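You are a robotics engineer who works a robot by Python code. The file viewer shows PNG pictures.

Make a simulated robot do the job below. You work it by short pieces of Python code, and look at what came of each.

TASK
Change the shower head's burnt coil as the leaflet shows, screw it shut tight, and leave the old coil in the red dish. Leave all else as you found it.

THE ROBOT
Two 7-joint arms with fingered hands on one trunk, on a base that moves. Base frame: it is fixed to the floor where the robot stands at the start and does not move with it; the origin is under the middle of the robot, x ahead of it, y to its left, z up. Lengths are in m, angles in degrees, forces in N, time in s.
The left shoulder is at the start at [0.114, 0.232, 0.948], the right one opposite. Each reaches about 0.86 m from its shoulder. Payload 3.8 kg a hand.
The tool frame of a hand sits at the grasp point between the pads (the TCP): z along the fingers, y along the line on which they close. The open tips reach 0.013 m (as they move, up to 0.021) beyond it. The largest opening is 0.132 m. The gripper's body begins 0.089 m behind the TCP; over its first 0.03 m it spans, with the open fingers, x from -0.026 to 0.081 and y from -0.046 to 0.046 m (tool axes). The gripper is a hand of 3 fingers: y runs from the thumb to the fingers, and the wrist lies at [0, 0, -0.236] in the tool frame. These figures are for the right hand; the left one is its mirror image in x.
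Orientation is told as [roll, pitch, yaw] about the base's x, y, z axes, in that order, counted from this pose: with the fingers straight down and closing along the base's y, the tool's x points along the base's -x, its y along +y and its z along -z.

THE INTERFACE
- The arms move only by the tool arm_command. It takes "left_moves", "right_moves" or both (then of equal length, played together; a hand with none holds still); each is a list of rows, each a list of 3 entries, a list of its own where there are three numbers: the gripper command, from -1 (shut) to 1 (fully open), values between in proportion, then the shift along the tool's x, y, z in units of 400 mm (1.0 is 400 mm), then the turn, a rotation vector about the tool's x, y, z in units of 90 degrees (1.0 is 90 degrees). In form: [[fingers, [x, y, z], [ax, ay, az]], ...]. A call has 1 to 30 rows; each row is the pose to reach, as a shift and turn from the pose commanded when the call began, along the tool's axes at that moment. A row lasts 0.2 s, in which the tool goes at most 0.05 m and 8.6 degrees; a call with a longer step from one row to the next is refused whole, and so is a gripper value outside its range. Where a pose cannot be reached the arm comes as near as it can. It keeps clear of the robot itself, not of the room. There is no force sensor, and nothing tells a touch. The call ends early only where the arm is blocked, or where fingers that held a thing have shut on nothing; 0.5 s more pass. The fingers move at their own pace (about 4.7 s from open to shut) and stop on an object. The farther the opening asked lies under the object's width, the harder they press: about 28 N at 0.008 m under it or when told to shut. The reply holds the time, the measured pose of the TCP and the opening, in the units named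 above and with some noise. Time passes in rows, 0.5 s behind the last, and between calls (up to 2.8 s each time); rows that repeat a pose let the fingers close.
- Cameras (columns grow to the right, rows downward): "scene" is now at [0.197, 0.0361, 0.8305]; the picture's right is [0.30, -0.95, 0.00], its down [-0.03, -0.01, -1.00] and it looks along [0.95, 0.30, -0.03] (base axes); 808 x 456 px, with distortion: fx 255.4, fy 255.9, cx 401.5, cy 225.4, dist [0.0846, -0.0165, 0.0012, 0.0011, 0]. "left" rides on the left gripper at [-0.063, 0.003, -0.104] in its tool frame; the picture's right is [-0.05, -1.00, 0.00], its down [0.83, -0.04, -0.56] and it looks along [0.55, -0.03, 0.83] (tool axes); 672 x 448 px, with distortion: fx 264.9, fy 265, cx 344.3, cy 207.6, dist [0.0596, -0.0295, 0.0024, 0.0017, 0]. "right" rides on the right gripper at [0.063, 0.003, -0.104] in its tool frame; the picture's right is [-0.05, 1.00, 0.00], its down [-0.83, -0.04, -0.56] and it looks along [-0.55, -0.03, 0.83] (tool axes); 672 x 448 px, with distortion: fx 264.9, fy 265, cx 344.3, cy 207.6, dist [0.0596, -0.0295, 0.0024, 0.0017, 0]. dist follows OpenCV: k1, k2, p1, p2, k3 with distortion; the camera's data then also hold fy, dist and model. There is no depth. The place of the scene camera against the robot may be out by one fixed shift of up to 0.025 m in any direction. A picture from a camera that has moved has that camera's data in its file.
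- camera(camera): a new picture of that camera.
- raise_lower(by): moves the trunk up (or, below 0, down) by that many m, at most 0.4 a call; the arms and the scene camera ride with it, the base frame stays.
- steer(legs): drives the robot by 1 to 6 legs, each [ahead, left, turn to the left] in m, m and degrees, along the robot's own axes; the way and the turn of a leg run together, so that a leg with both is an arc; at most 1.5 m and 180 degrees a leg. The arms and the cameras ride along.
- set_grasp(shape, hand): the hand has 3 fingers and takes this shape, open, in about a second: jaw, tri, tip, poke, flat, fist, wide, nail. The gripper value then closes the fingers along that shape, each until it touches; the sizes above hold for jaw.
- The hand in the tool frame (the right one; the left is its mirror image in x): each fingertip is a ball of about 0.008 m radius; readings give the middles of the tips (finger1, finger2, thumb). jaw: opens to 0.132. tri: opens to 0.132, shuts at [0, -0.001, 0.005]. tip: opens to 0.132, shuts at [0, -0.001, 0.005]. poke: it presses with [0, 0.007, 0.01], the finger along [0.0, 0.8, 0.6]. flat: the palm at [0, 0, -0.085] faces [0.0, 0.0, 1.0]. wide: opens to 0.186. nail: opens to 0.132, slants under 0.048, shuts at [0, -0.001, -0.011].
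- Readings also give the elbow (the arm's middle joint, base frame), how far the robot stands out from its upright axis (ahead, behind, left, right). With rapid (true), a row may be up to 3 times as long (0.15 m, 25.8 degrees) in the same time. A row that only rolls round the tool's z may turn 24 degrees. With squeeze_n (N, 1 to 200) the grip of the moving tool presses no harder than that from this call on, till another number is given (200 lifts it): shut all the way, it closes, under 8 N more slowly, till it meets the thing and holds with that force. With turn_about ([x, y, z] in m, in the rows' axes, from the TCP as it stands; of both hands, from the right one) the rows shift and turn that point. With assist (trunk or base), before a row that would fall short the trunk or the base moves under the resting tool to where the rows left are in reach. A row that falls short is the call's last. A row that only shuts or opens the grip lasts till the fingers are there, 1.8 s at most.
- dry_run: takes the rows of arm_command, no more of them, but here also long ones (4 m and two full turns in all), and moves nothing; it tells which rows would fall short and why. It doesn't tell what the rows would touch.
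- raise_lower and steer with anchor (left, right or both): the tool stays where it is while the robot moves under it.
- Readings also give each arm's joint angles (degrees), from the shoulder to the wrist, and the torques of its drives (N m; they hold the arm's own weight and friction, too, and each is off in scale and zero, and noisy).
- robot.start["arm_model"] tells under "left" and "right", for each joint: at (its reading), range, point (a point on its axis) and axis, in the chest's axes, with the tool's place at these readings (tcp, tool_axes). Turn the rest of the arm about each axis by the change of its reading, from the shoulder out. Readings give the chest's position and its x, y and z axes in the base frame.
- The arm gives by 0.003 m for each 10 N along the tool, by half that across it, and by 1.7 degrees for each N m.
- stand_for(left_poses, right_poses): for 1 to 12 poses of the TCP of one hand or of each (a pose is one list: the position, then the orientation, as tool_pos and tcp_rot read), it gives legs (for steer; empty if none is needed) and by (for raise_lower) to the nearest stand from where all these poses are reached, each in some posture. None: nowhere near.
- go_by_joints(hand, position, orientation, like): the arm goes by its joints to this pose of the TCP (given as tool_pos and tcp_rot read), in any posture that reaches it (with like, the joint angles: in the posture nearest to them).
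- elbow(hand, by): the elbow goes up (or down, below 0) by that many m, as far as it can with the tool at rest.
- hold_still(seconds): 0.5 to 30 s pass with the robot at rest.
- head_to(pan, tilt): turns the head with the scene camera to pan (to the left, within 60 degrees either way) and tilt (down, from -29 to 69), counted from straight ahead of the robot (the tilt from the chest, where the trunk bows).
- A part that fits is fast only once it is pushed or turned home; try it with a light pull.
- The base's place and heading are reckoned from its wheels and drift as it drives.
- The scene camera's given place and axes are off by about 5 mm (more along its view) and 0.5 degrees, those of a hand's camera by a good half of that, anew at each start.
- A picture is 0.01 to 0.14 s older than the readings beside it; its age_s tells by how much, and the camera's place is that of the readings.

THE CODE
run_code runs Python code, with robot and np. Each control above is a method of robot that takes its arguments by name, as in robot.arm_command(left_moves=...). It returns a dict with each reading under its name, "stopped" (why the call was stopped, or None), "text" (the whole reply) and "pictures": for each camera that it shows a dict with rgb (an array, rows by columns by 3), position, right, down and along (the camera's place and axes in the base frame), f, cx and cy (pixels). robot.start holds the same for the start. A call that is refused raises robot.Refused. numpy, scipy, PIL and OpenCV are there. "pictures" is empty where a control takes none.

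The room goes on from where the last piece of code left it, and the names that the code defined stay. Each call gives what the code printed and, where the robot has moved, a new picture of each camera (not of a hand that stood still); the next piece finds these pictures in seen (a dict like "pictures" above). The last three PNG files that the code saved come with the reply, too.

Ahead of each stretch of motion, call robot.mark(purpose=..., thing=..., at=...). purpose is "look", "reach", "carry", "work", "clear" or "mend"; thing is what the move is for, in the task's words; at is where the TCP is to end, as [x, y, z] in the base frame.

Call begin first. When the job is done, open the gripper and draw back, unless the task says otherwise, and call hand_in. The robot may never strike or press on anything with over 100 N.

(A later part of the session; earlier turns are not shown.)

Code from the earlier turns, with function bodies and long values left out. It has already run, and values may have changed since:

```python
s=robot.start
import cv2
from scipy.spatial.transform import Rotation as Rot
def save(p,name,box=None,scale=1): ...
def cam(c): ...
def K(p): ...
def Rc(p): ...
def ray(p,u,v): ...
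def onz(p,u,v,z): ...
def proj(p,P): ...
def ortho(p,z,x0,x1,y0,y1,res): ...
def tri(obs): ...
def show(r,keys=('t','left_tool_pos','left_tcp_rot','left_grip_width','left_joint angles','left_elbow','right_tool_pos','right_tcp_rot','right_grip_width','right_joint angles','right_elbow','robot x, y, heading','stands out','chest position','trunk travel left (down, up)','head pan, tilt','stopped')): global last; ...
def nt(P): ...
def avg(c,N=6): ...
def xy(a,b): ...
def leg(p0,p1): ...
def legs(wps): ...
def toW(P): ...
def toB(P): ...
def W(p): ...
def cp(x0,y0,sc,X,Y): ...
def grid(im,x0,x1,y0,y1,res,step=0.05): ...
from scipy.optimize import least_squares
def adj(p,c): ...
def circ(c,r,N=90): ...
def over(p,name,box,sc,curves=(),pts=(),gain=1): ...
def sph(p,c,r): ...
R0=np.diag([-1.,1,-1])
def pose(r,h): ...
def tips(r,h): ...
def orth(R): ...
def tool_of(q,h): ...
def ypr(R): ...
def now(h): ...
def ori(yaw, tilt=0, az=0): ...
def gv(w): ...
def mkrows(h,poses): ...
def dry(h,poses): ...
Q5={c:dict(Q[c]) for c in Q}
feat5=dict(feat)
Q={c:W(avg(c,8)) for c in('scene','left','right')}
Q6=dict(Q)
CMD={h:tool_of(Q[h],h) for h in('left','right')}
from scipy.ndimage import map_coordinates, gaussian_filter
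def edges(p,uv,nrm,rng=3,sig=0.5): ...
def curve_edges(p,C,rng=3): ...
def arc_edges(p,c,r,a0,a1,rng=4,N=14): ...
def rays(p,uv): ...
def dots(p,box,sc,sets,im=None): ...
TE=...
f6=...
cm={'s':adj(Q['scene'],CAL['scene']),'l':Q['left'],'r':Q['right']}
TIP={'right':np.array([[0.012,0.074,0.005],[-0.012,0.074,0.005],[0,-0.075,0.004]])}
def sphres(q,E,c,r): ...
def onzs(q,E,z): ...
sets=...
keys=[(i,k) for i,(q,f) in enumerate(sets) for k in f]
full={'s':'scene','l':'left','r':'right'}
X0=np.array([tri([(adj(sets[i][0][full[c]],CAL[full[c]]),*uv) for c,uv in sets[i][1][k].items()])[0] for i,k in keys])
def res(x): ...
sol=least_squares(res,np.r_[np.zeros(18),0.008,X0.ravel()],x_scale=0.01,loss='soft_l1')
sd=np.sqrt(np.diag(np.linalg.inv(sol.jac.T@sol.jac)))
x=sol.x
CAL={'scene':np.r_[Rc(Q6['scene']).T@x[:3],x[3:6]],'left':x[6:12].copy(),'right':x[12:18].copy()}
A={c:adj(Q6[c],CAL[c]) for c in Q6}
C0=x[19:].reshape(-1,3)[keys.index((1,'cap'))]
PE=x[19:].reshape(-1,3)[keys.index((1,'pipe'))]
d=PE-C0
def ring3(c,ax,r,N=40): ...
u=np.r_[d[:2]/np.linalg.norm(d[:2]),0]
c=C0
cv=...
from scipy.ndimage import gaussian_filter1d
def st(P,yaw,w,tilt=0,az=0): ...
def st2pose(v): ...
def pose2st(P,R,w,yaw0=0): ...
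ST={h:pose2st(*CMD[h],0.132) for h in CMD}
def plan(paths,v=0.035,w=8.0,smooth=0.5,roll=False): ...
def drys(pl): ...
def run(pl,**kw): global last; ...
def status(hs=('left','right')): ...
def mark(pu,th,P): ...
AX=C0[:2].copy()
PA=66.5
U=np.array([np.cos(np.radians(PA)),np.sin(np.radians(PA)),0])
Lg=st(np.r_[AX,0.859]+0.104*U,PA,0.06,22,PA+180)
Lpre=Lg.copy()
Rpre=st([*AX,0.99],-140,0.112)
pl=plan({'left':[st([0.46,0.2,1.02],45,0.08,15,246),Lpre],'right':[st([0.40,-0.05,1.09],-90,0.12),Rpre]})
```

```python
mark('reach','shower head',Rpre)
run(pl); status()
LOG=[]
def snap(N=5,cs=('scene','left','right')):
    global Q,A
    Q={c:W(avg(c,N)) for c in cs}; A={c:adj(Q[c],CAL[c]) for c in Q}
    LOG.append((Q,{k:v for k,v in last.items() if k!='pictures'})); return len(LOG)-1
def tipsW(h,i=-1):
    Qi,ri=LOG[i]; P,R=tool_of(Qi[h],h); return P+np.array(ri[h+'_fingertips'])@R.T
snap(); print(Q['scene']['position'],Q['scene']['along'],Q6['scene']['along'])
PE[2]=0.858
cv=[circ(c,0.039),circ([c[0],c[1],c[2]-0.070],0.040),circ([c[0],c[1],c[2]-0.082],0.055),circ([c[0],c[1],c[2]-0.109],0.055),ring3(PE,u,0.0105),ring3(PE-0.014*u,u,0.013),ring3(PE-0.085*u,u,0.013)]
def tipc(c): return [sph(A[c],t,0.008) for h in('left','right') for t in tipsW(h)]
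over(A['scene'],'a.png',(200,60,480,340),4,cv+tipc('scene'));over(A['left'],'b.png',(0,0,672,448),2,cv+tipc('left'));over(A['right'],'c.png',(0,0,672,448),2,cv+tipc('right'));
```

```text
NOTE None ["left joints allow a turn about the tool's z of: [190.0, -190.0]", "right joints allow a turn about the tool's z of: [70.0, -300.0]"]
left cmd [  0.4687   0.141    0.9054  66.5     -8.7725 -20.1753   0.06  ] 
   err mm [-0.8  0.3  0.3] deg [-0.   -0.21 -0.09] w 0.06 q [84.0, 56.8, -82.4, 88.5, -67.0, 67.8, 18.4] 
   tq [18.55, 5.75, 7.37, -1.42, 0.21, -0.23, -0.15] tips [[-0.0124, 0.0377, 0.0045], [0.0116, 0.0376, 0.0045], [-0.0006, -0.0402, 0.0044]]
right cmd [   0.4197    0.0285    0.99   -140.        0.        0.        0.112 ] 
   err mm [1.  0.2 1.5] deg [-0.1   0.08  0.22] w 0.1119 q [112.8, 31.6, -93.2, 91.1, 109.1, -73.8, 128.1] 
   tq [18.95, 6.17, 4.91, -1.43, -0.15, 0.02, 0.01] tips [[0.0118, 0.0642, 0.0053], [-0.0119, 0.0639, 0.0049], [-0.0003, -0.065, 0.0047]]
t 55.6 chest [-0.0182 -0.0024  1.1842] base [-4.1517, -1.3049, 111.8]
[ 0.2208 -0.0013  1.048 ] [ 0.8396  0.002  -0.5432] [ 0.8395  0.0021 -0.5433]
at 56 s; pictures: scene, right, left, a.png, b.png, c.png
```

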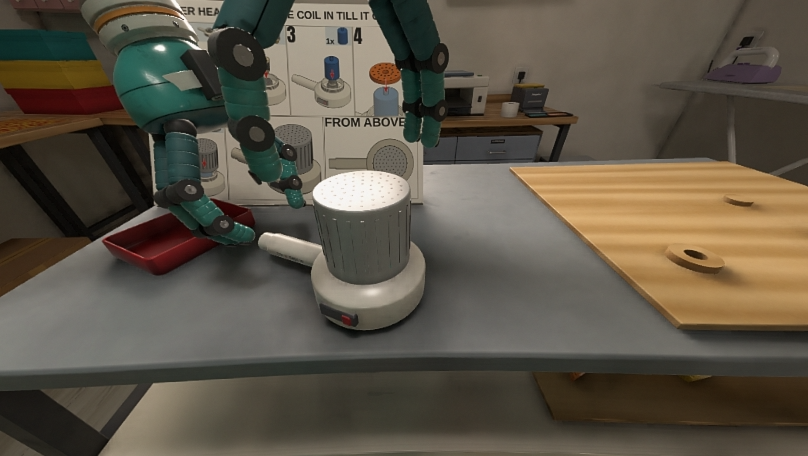

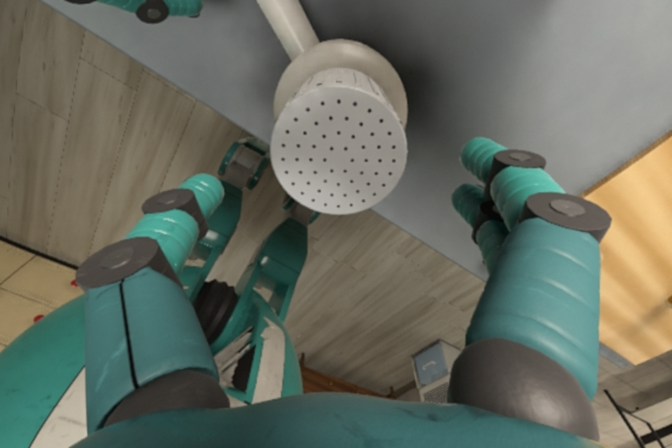

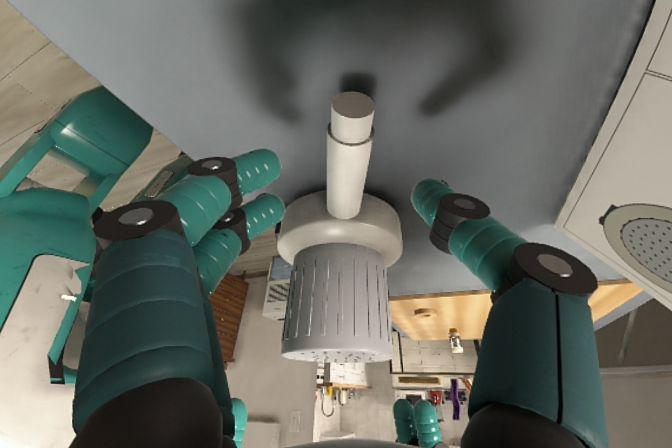

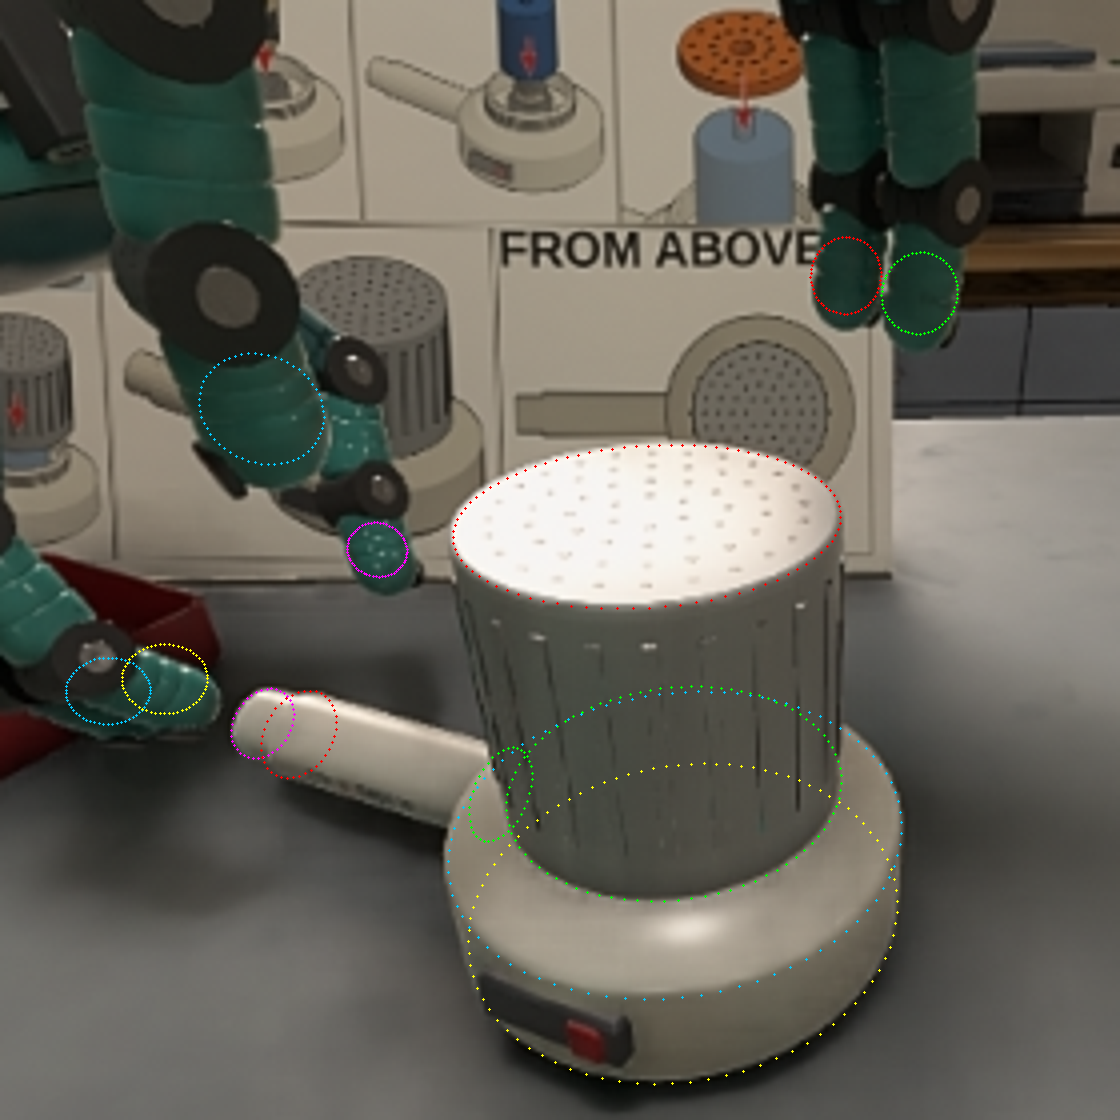

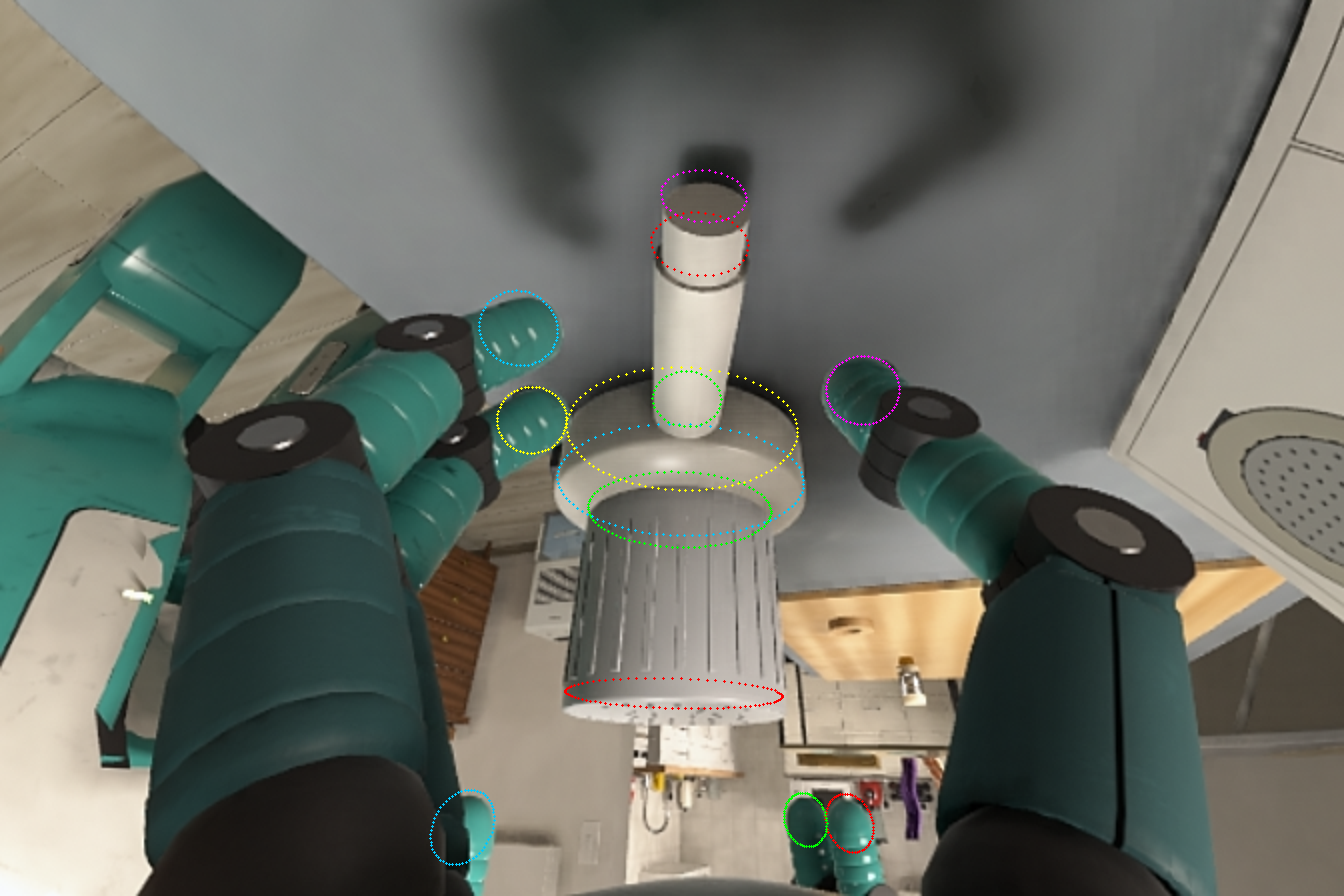

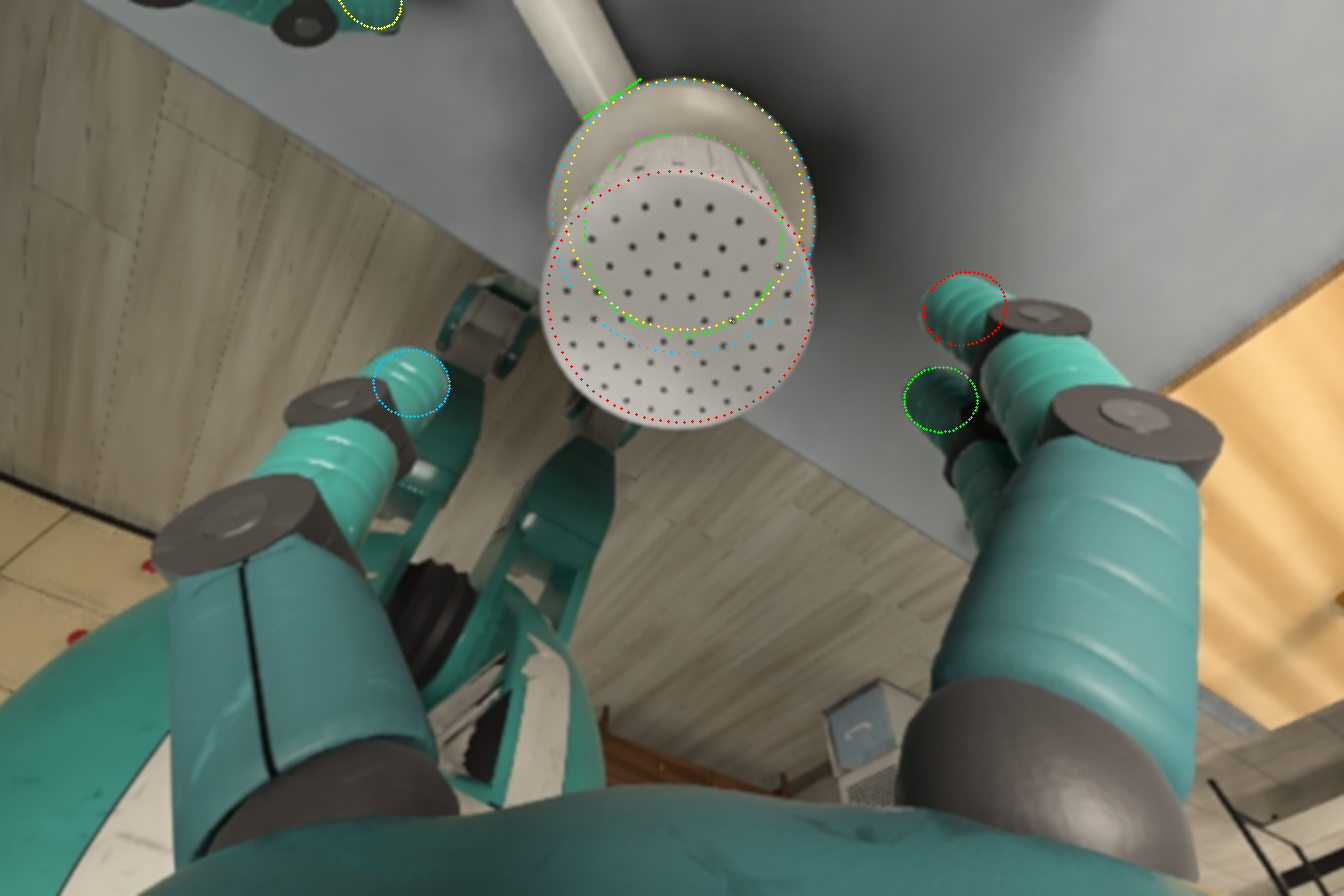

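```python
from scipy.ndimage import minimum_filter
def holes(p,c,rmax,sig=1.0,thr=4):
    g=p['rgb'].astype(float).mean(2); d=gaussian_filter(g,sig)-gaussian_filter(g,2.2*sig)
    ys,xs=np.nonzero((d==minimum_filter(d,3))&(d<-thr)); out=[]
    for y,x in zip(ys,xs):
        if 0<y<g.shape[0]-1 and 0<x<g.shape[1]-1:
            out.append((x+0.5*(d[y,x-1]-d[y,x+1])/(d[y,x-1]-2*d[y,x]+d[y,x+1]),y+0.5*(d[y-1,x]-d[y+1,x])/(d[y-1,x]-2*d[y,x]+d[y+1,x])))
    E=np.array(out); X=onzs(p,E,c[2]); return E[(np.linalg.norm(X[:,:2]-c[:2],axis=1)<rmax)&(rays(p,E)[:,2]<0)]
Q7=Q; A6={k:adj(Q6[k],CAL[k]) for k in Q6}
HO=[(Q7,'right',holes(A['right'],C0+[0,0,0.003],0.035,1.3)),(Q6,'left',holes(A6['left'],C0,0.035,0.7)),(Q6,'right',holes(A6['right'],C0,0.035,0.8,3)),(Q7,'scene',holes(A['scene'],C0,0.035,0.5,5))]
for q,k,E in HO:
    X=onzs(adj(q[k],CAL[k]),E,C0[2]+(0.003 if q is Q7 and k=='right' else 0))-C0; print(k,len(E),np.sort(np.linalg.norm(X[:,:2],axis=1)).round(4))
X=onzs(A['right'],HO[0][2],C0[2]+0.003); X-=X.mean(0); rr=np.linalg.norm(X[:,:2],axis=1); an=np.degrees(np.arctan2(X[:,1],X[:,0]))
for k in range(1,5): m=abs(rr-0.008*k)<0.004; print(k,rr[m].mean(),np.sort(an[m]).round(1))
save(Q7['scene'],'a.png',(210,110,450,260),6)
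save(Q7['left'],'b.png',(215,290,485,448),6)
save(Q7['left'],'c.png',(300,75,580,250),5)
```

```text
right 60 [0.0072 0.0074 0.0081 0.0082 0.009  0.009  0.0153 0.0153 0.0155 0.0157 0.0158 0.0162 0.0163 0.0167 0.0168 0.0172 0.0172 0.0174 0.0234 0.0234 0.0234 0.0235
 0.0237 0.0237 0.0239 0.0241 0.0243 0.0244 0.0248 0.0248 0.0249 0.0251 0.0253 0.0253 0.0254 0.0254 0.0314 0.0315 0.0315 0.0316 0.0317 0.0317 0.0318 0.032
 0.032  0.0322 0.0323 0.0324 0.0326 0.0328 0.0328 0.0331 0.0331 0.0332 0.0332 0.0334 0.0335 0.0335 0.0336 0.0336]
left 60 [0.0069 0.0073 0.0078 0.0088 0.0091 0.0094 0.0147 0.0151 0.0153 0.0154 0.0158 0.016  0.0167 0.0167 0.017  0.0174 0.0175 0.0175 0.0229 0.023  0.0232 0.0233
 0.0235 0.0235 0.0238 0.024  0.0241 0.0243 0.0248 0.025  0.0252 0.0252 0.0254 0.0254 0.0256 0.0257 0.0308 0.031  0.0312 0.0312 0.0313 0.0314 0.0314 0.0316
 0.0318 0.0319 0.0323 0.0323 0.0326 0.0329 0.033  0.033  0.0331 0.0333 0.0334 0.0335 0.0336 0.0337 0.0338 0.0339]
right 55 [0.0074 0.0075 0.0078 0.0085 0.0085 0.0151 0.0155 0.0155 0.0157 0.0158 0.0162 0.0165 0.0166 0.0168 0.0168 0.0173 0.0233 0.0235 0.0236 0.0236 0.0236 0.024
 0.024  0.024  0.0241 0.0242 0.0244 0.0244 0.0246 0.0248 0.0249 0.0249 0.025  0.0251 0.0313 0.0314 0.0314 0.0316 0.0316 0.0316 0.0317 0.0318 0.0319 0.0319
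 0.032  0.0322 0.0324 0.0325 0.0325 0.0326 0.0327 0.0327 0.0328 0.0328 0.033 ]
scene 60 [0.0057 0.0068 0.0081 0.0086 0.0095 0.0101 0.0142 0.0143 0.0144 0.0151 0.0152 0.0161 0.0165 0.0173 0.0175 0.0178 0.0179 0.0182 0.0224 0.0229 0.0229 0.023
 0.0232 0.0233 0.0236 0.0237 0.0245 0.0249 0.0251 0.0252 0.0255 0.0255 0.0261 0.0263 0.0263 0.0265 0.0306 0.0308 0.0308 0.0309 0.031  0.031  0.0311 0.0316
 0.0317 0.0319 0.0322 0.0322 0.0327 0.0329 0.0333 0.0335 0.0336 0.0336 0.0336 0.0337 0.0338 0.034  0.034  0.035 ]
1 0.008117543959670908 [-174.2 -114.4  -54.1    6.    65.7  126.2]
2 0.016260667224364818 [-174.  -144.2 -113.8  -83.9  -53.7  -24.     6.1   36.    66.    95.9  125.9  156.2]
3 0.024370132563482503 [-173.9 -154.1 -134.1 -113.9  -94.   -74.   -53.9  -34.   -13.9    5.9   25.9   46.    65.9   85.9  106.   126.   145.9  166.1]
4 0.032513935834446284 [-174.  -159.1 -144.  -129.  -113.9  -99.1  -84.1  -68.8  -53.9  -39.   -24.    -8.9    6.    20.9   35.9   50.9   65.9   81.1   96.1  111.   126.1  141.
  156.   171. ]
at 56 s; pictures: a.png, b.png, c.png
```

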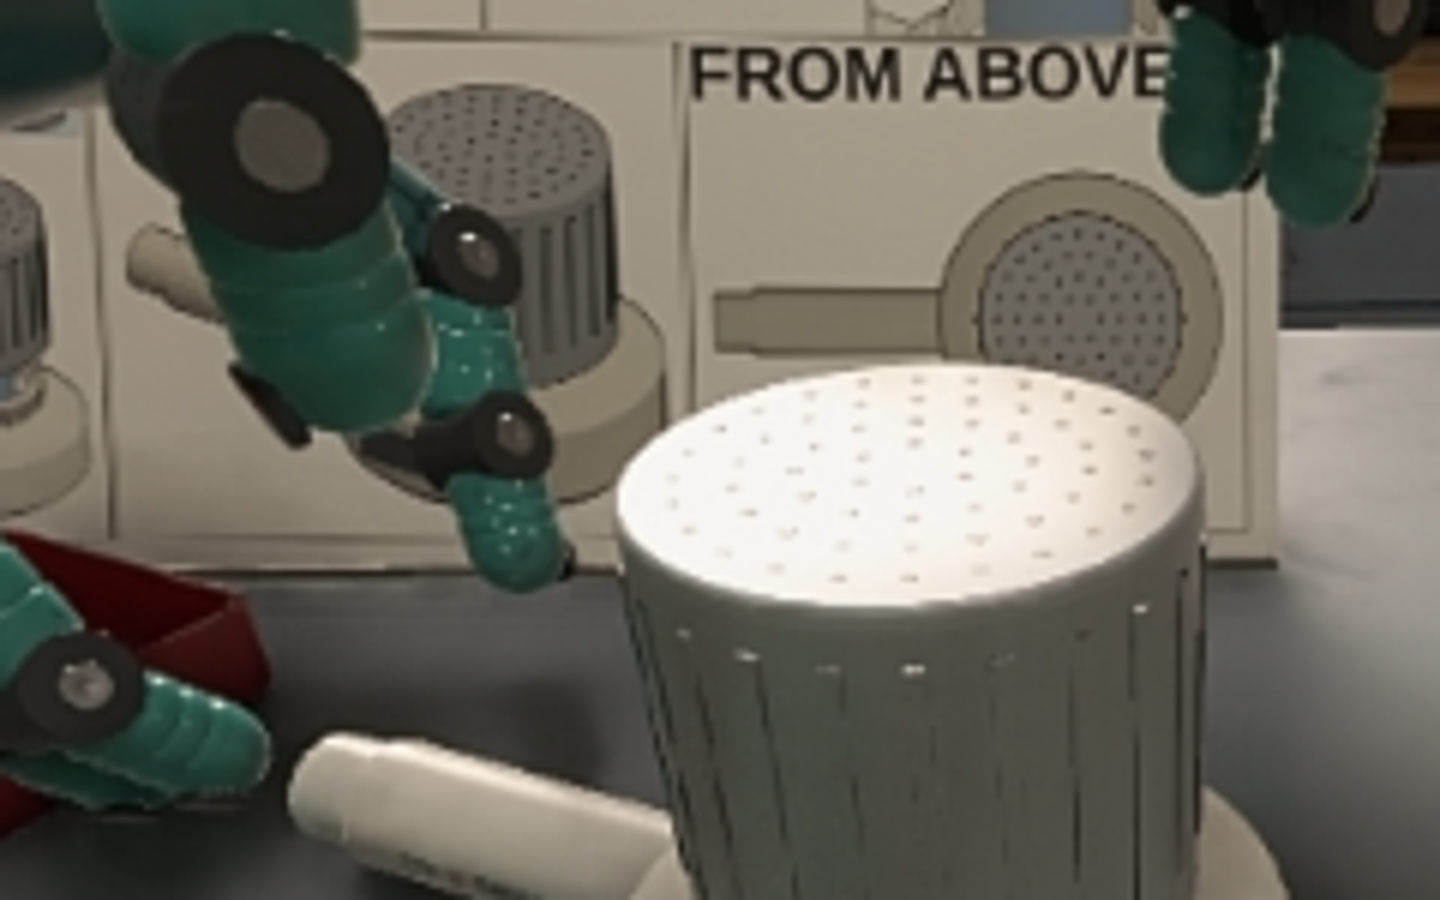

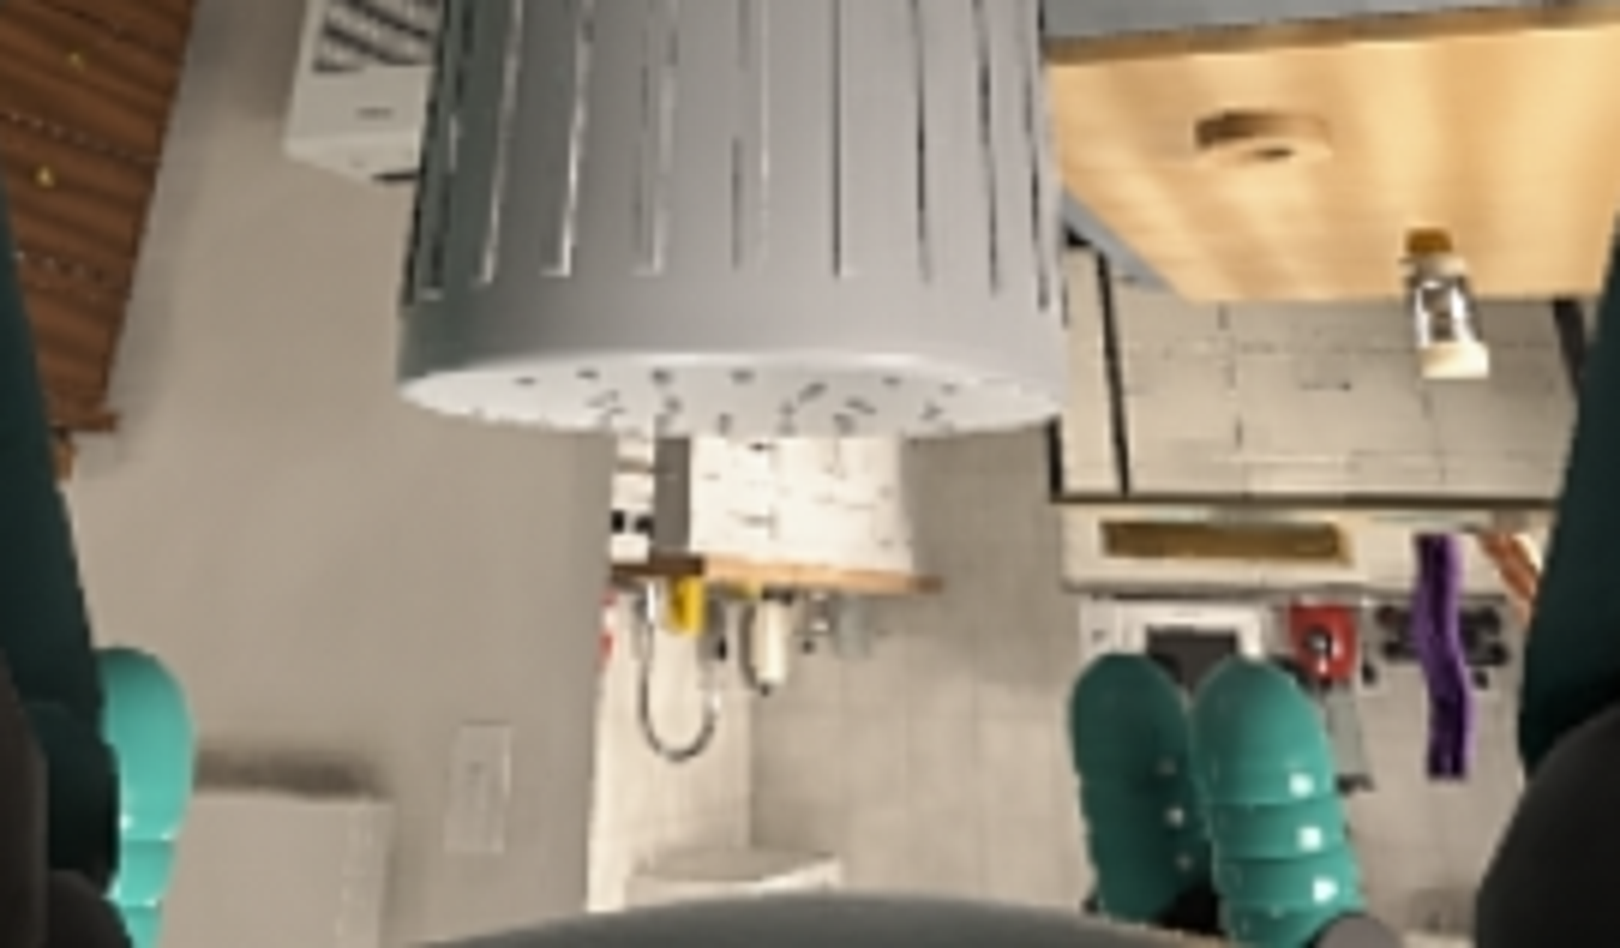

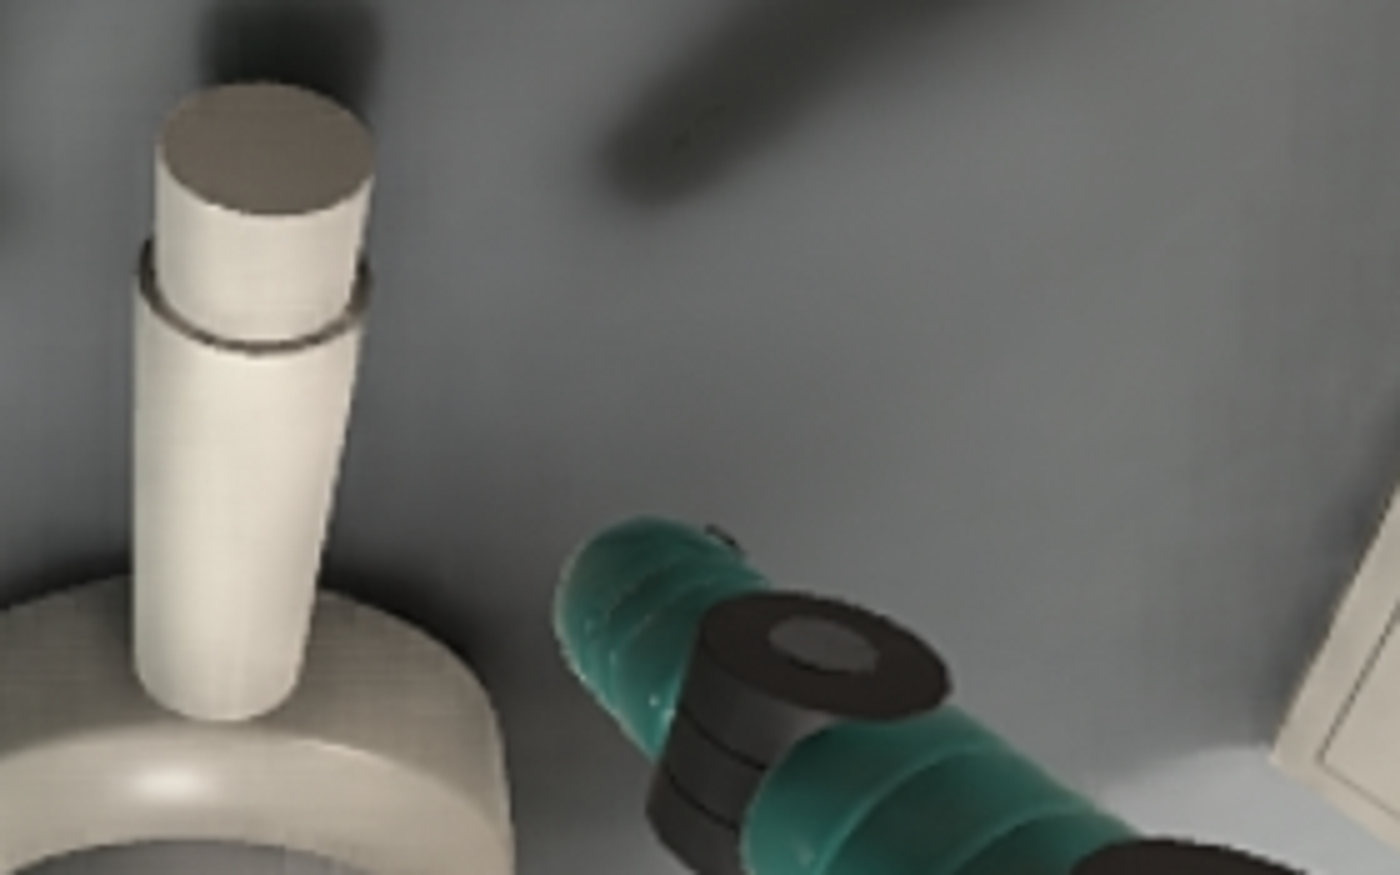

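```python
def pat(c,sc,ph):
    return np.array([[c[0]+sc*k*np.cos(np.radians(ph+60*j/k)),c[1]+sc*k*np.sin(np.radians(ph+60*j/k)),c[2]] for k in range(1,5) for j in range(6*k)])
HM=[]
for q,k,E in HO:
    X=onzs(adj(q[k],CAL[k]),E,C0[2]+(0.003 if q is Q7 and k=='right' else 0)); D=np.linalg.norm(X[:,None,:2]-pat(C0,0.0081,66)[None,:,:2],axis=2)
    HM.append((q,k,E,D.argmin(1)))
cps=lambda x0,y0,sc,L:np.array([cp(x0,y0,sc,*q) for q in L])
tR,tL=tipsW('right',0),tipsW('left',0)
SP=[(Q7,'scene',cps(210,110,6,[(1163,160),(1180,185),(1210,197),(1235,188)]),tR[0]),
(Q7,'scene',cps(210,110,6,[(1268,185),(1288,215),(1318,227),(1345,218)]),tR[1]),
(Q7,'scene',cps(210,110,6,[(315,428),(355,433),(400,420),(428,388)]),tR[2]),
(Q7,'scene',cps(210,110,6,[(478,570),(497,588),(522,594),(548,584)]),tL[2]),
(Q7,'scene',cps(210,110,6,[(252,712),(270,738),(268,770),(248,790)]),tL[1]),
(Q7,'left',cps(215,290,6,[(1072,695),(1090,665),(1120,652),(1155,662)]),tR[1]),
(Q7,'left',cps(215,290,6,[(1197,690),(1215,665),(1247,655),(1290,674)]),tR[0]),
(Q7,'left',cps(215,290,6,[(120,647),(155,658),(182,690),(193,735)]),tR[2]),
(Q7,'left',cps(300,75,5,[(555,600),(570,558),(605,527),(650,516)]),tL[2])]
for h in('left','right'):
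    P,R=tool_of(Q6[h],h)
    for E,t in zip(TE[h],TIP[h]): SP.append((Q6,h,E[::3],P+R@t))
PT={k:[(Q6,full[c],uv) for c,uv in f6[k].items()] for k in('bcorner','bfar','ring','leaf tr')}
PT['ring'].append((Q7,'left',cp(215,290,6,1266,152)))
PT['coil']=[(Q7,'left',cp(215,290,6,1455,369)),(Q6,'right',cp(40,60,2.7,226,296))]
PT['leaf br']=[(Q7,'left',cp(300,75,5,1322,762)),(Q7,'scene',cp(210,110,6,1247,528))]
PT['pipe']=[(Q7,'left',cp(300,75,5,266,143)),(Q6,'left',cp(360,0,7,104,84))]
pk=list(PT); X0=np.array([tri([(adj(q[k],CAL[k]),*uv) for q,k,uv in PT[n_]])[0] for n_ in pk])
CE=cps(215,290,6,[(440,412),(560,428),(740,436),(900,436),(1020,424)])
def res(x,parts=False):
    cal={'scene':x[:6],'left':x[6:12],'right':x[12:18]}; ca={}
    def g(q,k):
        if (id(q),k) not in ca: ca[id(q),k]=adj(q[k],cal[k])
        return ca[id(q),k]
    o=[]; Pt=pat(x[18:21],x[21],x[22]*100); X=x[24:].reshape(-1,3)
    for q,k,E,i in HM: o.append(((proj(g(q,k),Pt[i])-E)/1.0).ravel())
    for q,k,E,t in SP: o.append(sphres(g(q,k),E,t,x[23])/0.0007)
    for j,n_ in enumerate(pk):
        for q,k,uv in PT[n_]: o.append((proj(g(q,k),X[j])[0]-uv)/0.5)
    o.append(np.array([(X[0,2]-X[1,2])/0.001]))
    o.append(np.r_[x[0:3]/0.015,x[3:6]/0.007,x[6:9]/0.003,x[9:12]/0.004,x[12:15]/0.003,x[15:18]/0.004,(x[23]-0.008)/0.0005])
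    return o if parts else np.concatenate(o)
sol=least_squares(res,np.r_[CAL['scene'],CAL['left'],CAL['right'],C0,0.0081,0.66,0.008,X0.ravel()],x_scale=0.01,loss='soft_l1'); x=sol.x
print(sol.cost,x[:18].reshape(3,6),x[18:24]); sd=np.sqrt(np.diag(np.linalg.inv(sol.jac.T@sol.jac))); print(sd[:24])
print([round(float(np.sqrt(np.mean(o**2))),1) for o in res(x,True)])
PX=dict(zip(pk,x[24:].reshape(-1,3)))
for k in PX: print(k,PX[k])
CAL={'scene':x[:6].copy(),'left':x[6:12].copy(),'right':x[12:18].copy()}; C0=x[18:21].copy(); HS=x[21]; PE=PX['pipe']
d=PE-C0; print(np.degrees(np.arctan2(d[1],d[0])),np.linalg.norm(d[:2])); u=np.r_[d[:2]/np.linalg.norm(d[:2]),0]; c=C0
A={k:adj(Q7[k],CAL[k]) for k in Q7}
cv=[circ(c,0.039),circ([c[0],c[1],c[2]-0.070],0.040),circ([c[0],c[1],c[2]-0.080],0.055),circ([c[0],c[1],c[2]-0.108],0.055),ring3(PE,u,0.0105),ring3(PE-0.014*u,u,0.013),ring3(PE-0.085*u,u,0.013)]
over(A['scene'],'a.png',(200,60,480,340),4,cv+tipc('scene'));over(A['left'],'b.png',(200,60,500,448),3,cv+tipc('left'));
```

```text
30.375017154456454 [[ 0.0008  0.002   0.008   0.0038  0.0031  0.0136]
 [-0.0006 -0.001   0.0029  0.0017  0.0006  0.0031]
 [ 0.0013  0.001  -0.0026 -0.008   0.0083  0.0047]] [0.4197 0.0296 0.9553 0.008  0.6596 0.0087]
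[0.0007 0.0007 0.0008 0.0025 0.0024 0.0025 0.0005 0.0005 0.0006 0.0014 0.002  0.0015 0.0005 0.0006 0.0008 0.0021 0.0019 0.0024 0.0003 0.0003 0.0005 0.
 0.0019 0.0003]
[0.1, 0.2, 0.2, 0.3, 0.5, 0.5, 0.8, 1.1, 1.2, 0.6, 0.6, 0.4, 0.7, 0.8, 0.6, 0.3, 0.8, 0.4, 0.9, 0.4, 1.3, 0.2, 0.4, 0.4, 0.2, 0.4, 0.3, 0.1, 0.1, 0.3, 0.3, 0.1, 0.3, 0.1, 0.2, 0.2, 1.0]
bcorner [ 0.3757 -0.2361  0.8447]
bfar [ 0.7569 -0.2337  0.8449]
ring [ 0.4548 -0.3139  0.8555]
leaf tr [ 0.7536 -0.0381  1.1049]
coil [ 0.4941 -0.4937  0.8941]
leaf br [ 0.606  -0.0292  0.8523]
pipe [0.4773 0.1572 0.8628]
65.69197468930467 0.14003274940806779
at 56 s; pictures: a.png, b.png
```

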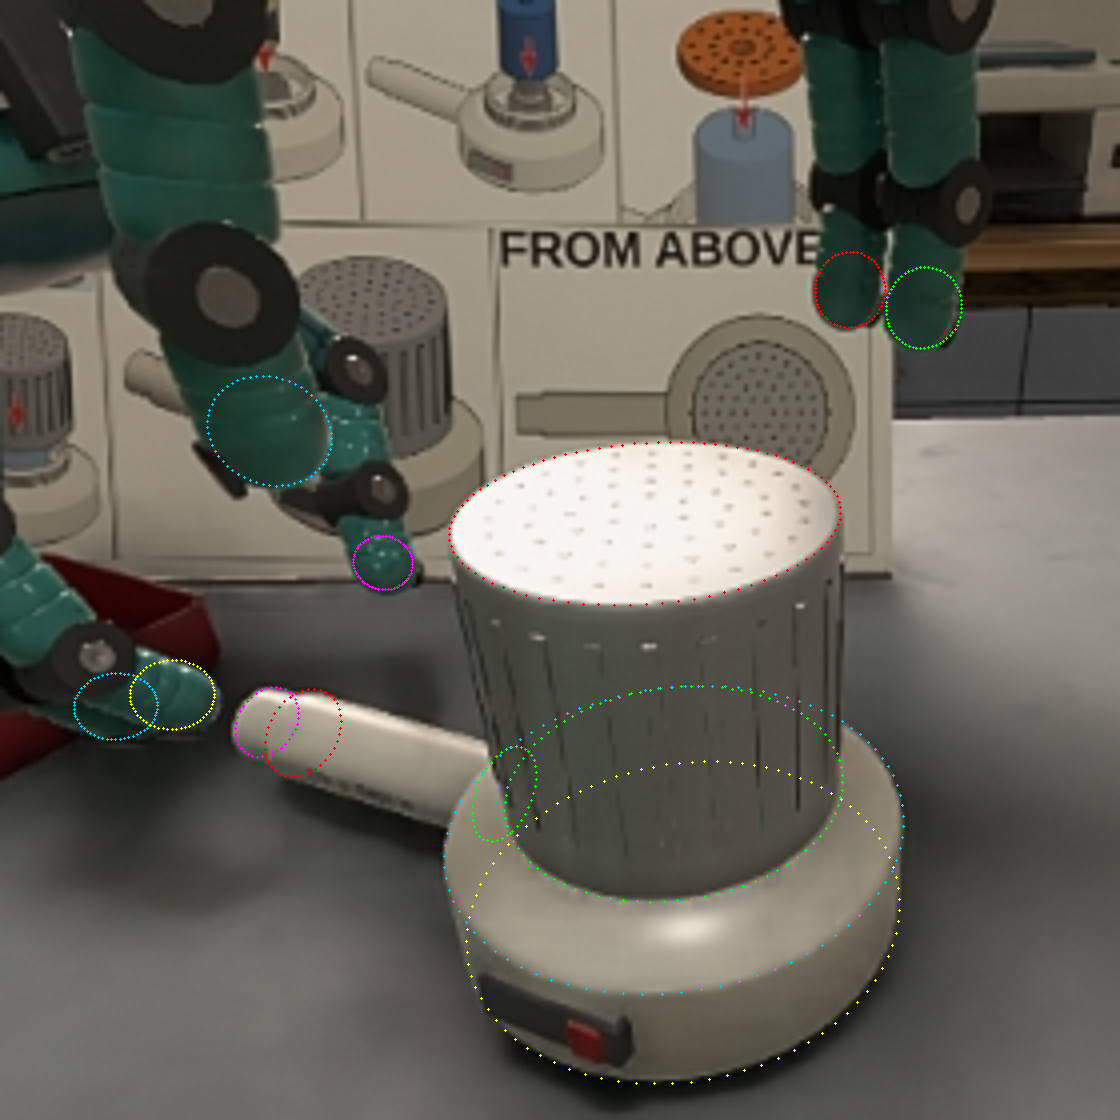

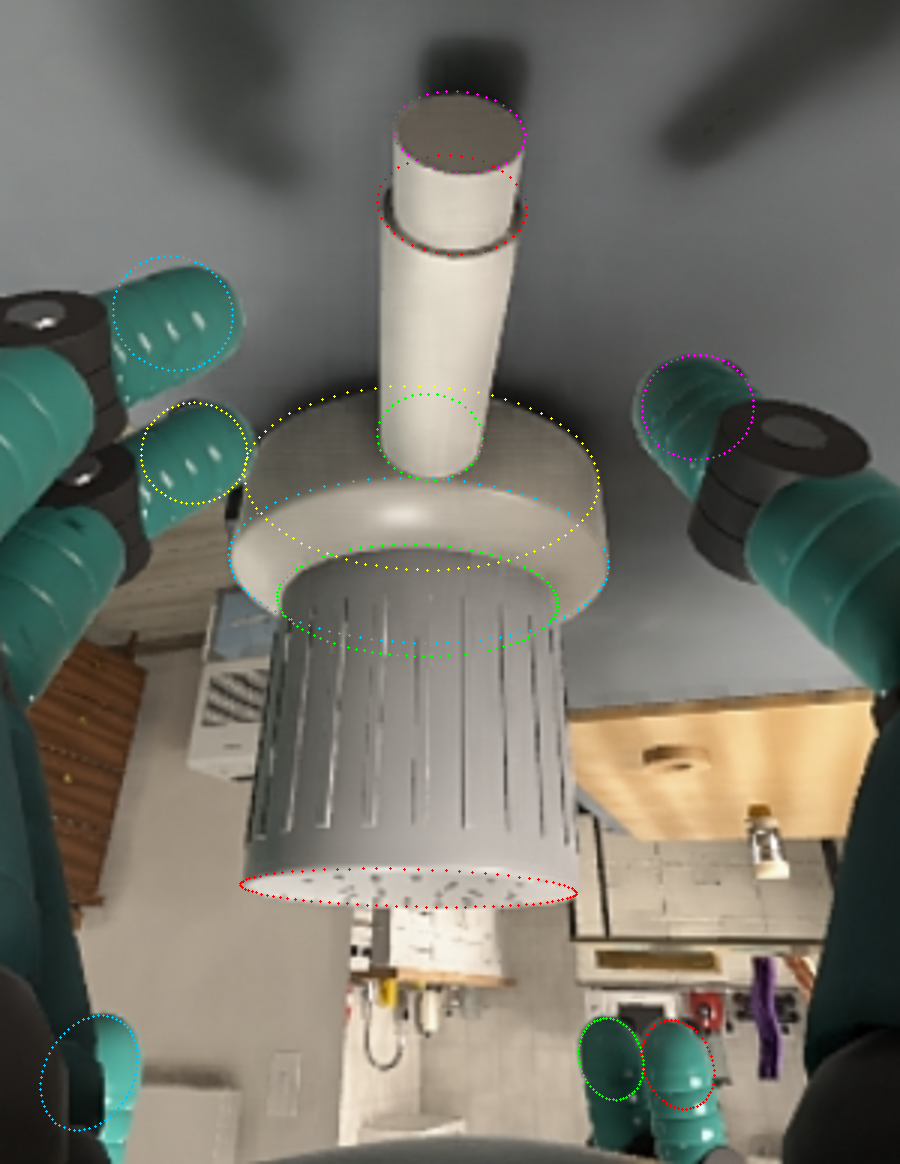

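```python
def sync(*hs):
    for h in hs:
        ST[h]=pose2st(*now(h),ST[h][6],ST[h][3]); CMD[h]=st2pose(ST[h])[:2]
def grip(ws,rows=1,**kw):
    pl={}
    for h,w in ws.items():
        v=ST[h].copy(); v[6]=w; pl[h]=np.array([v]*rows)
    return run(pl,**kw)
sync('left','right')
AX=C0[:2].copy(); PA=65.8; U=np.array([np.cos(np.radians(PA)),np.sin(np.radians(PA)),0]); V=np.array([-U[1],U[0],0])
Lg=st(np.r_[AX,0.8655]+0.104*U+0.001*V,PA,0.045,20,PA+180)
Rg=st([*AX,0.927],-170,0.100)
mark('reach','shower head',Rg)
run(plan({'left':[Lg],'right':[Rg]},v=0.015))
grip({'left':0,'right':0},rows=2); status()
snap()
over(A['scene'],'a.png',(200,60,480,340),4,cv+tipc('scene'));over(A['left'],'b.png',(200,60,500,448),3,cv+tipc('left'));
```

```text
NOTE None ["left joints allow a turn about the tool's z of: [190.0, -190.0]", "right joints allow a turn about the tool's z of: [40.0, -330.0]"]
NOTE None ["left joints allow a turn about the tool's z of: [190.0, -190.0]", "right joints allow a turn about the tool's z of: [40.0, -330.0]"]
left cmd [  0.4614   0.1248   0.8655  65.8     -8.1985 -18.2424   0.    ] 
   err mm [0.9 0.1 0.5] deg [ 0.18  0.05 -0.27] w 0.022 q [83.0, 53.3, -86.2, 88.7, -70.9, 63.0, 20.7] 
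   tq [19.52, 4.06, 8.01, -1.48, 0.64, -0.37, -0.17] tips [[-0.0122, 0.0149, 0.0051], [0.0119, 0.0169, 0.0038], [0.0, -0.0188, 0.0029]]
right cmd [   0.4197    0.0296    0.927  -170.        0.        0.        0.    ] 
   err mm [-0.7 -0.7 -0.9] deg [-0.   -0.09 -0.  ] w 0.0689 q [109.2, 28.3, -98.8, 90.6, 105.6, -66.9, 159.2] 
   tq [19.67, 5.92, 5.3, -1.41, -0.31, 0.51, 0.08] tips [[0.0124, 0.0419, 0.0044], [-0.0125, 0.042, 0.0039], [0.0001, -0.0453, 0.004]]
t 59.5 chest [-0.0172 -0.0024  1.1832] base [-4.1518, -1.3048, 111.8]
at 60 s; pictures: scene, right, left, a.png, b.png
```

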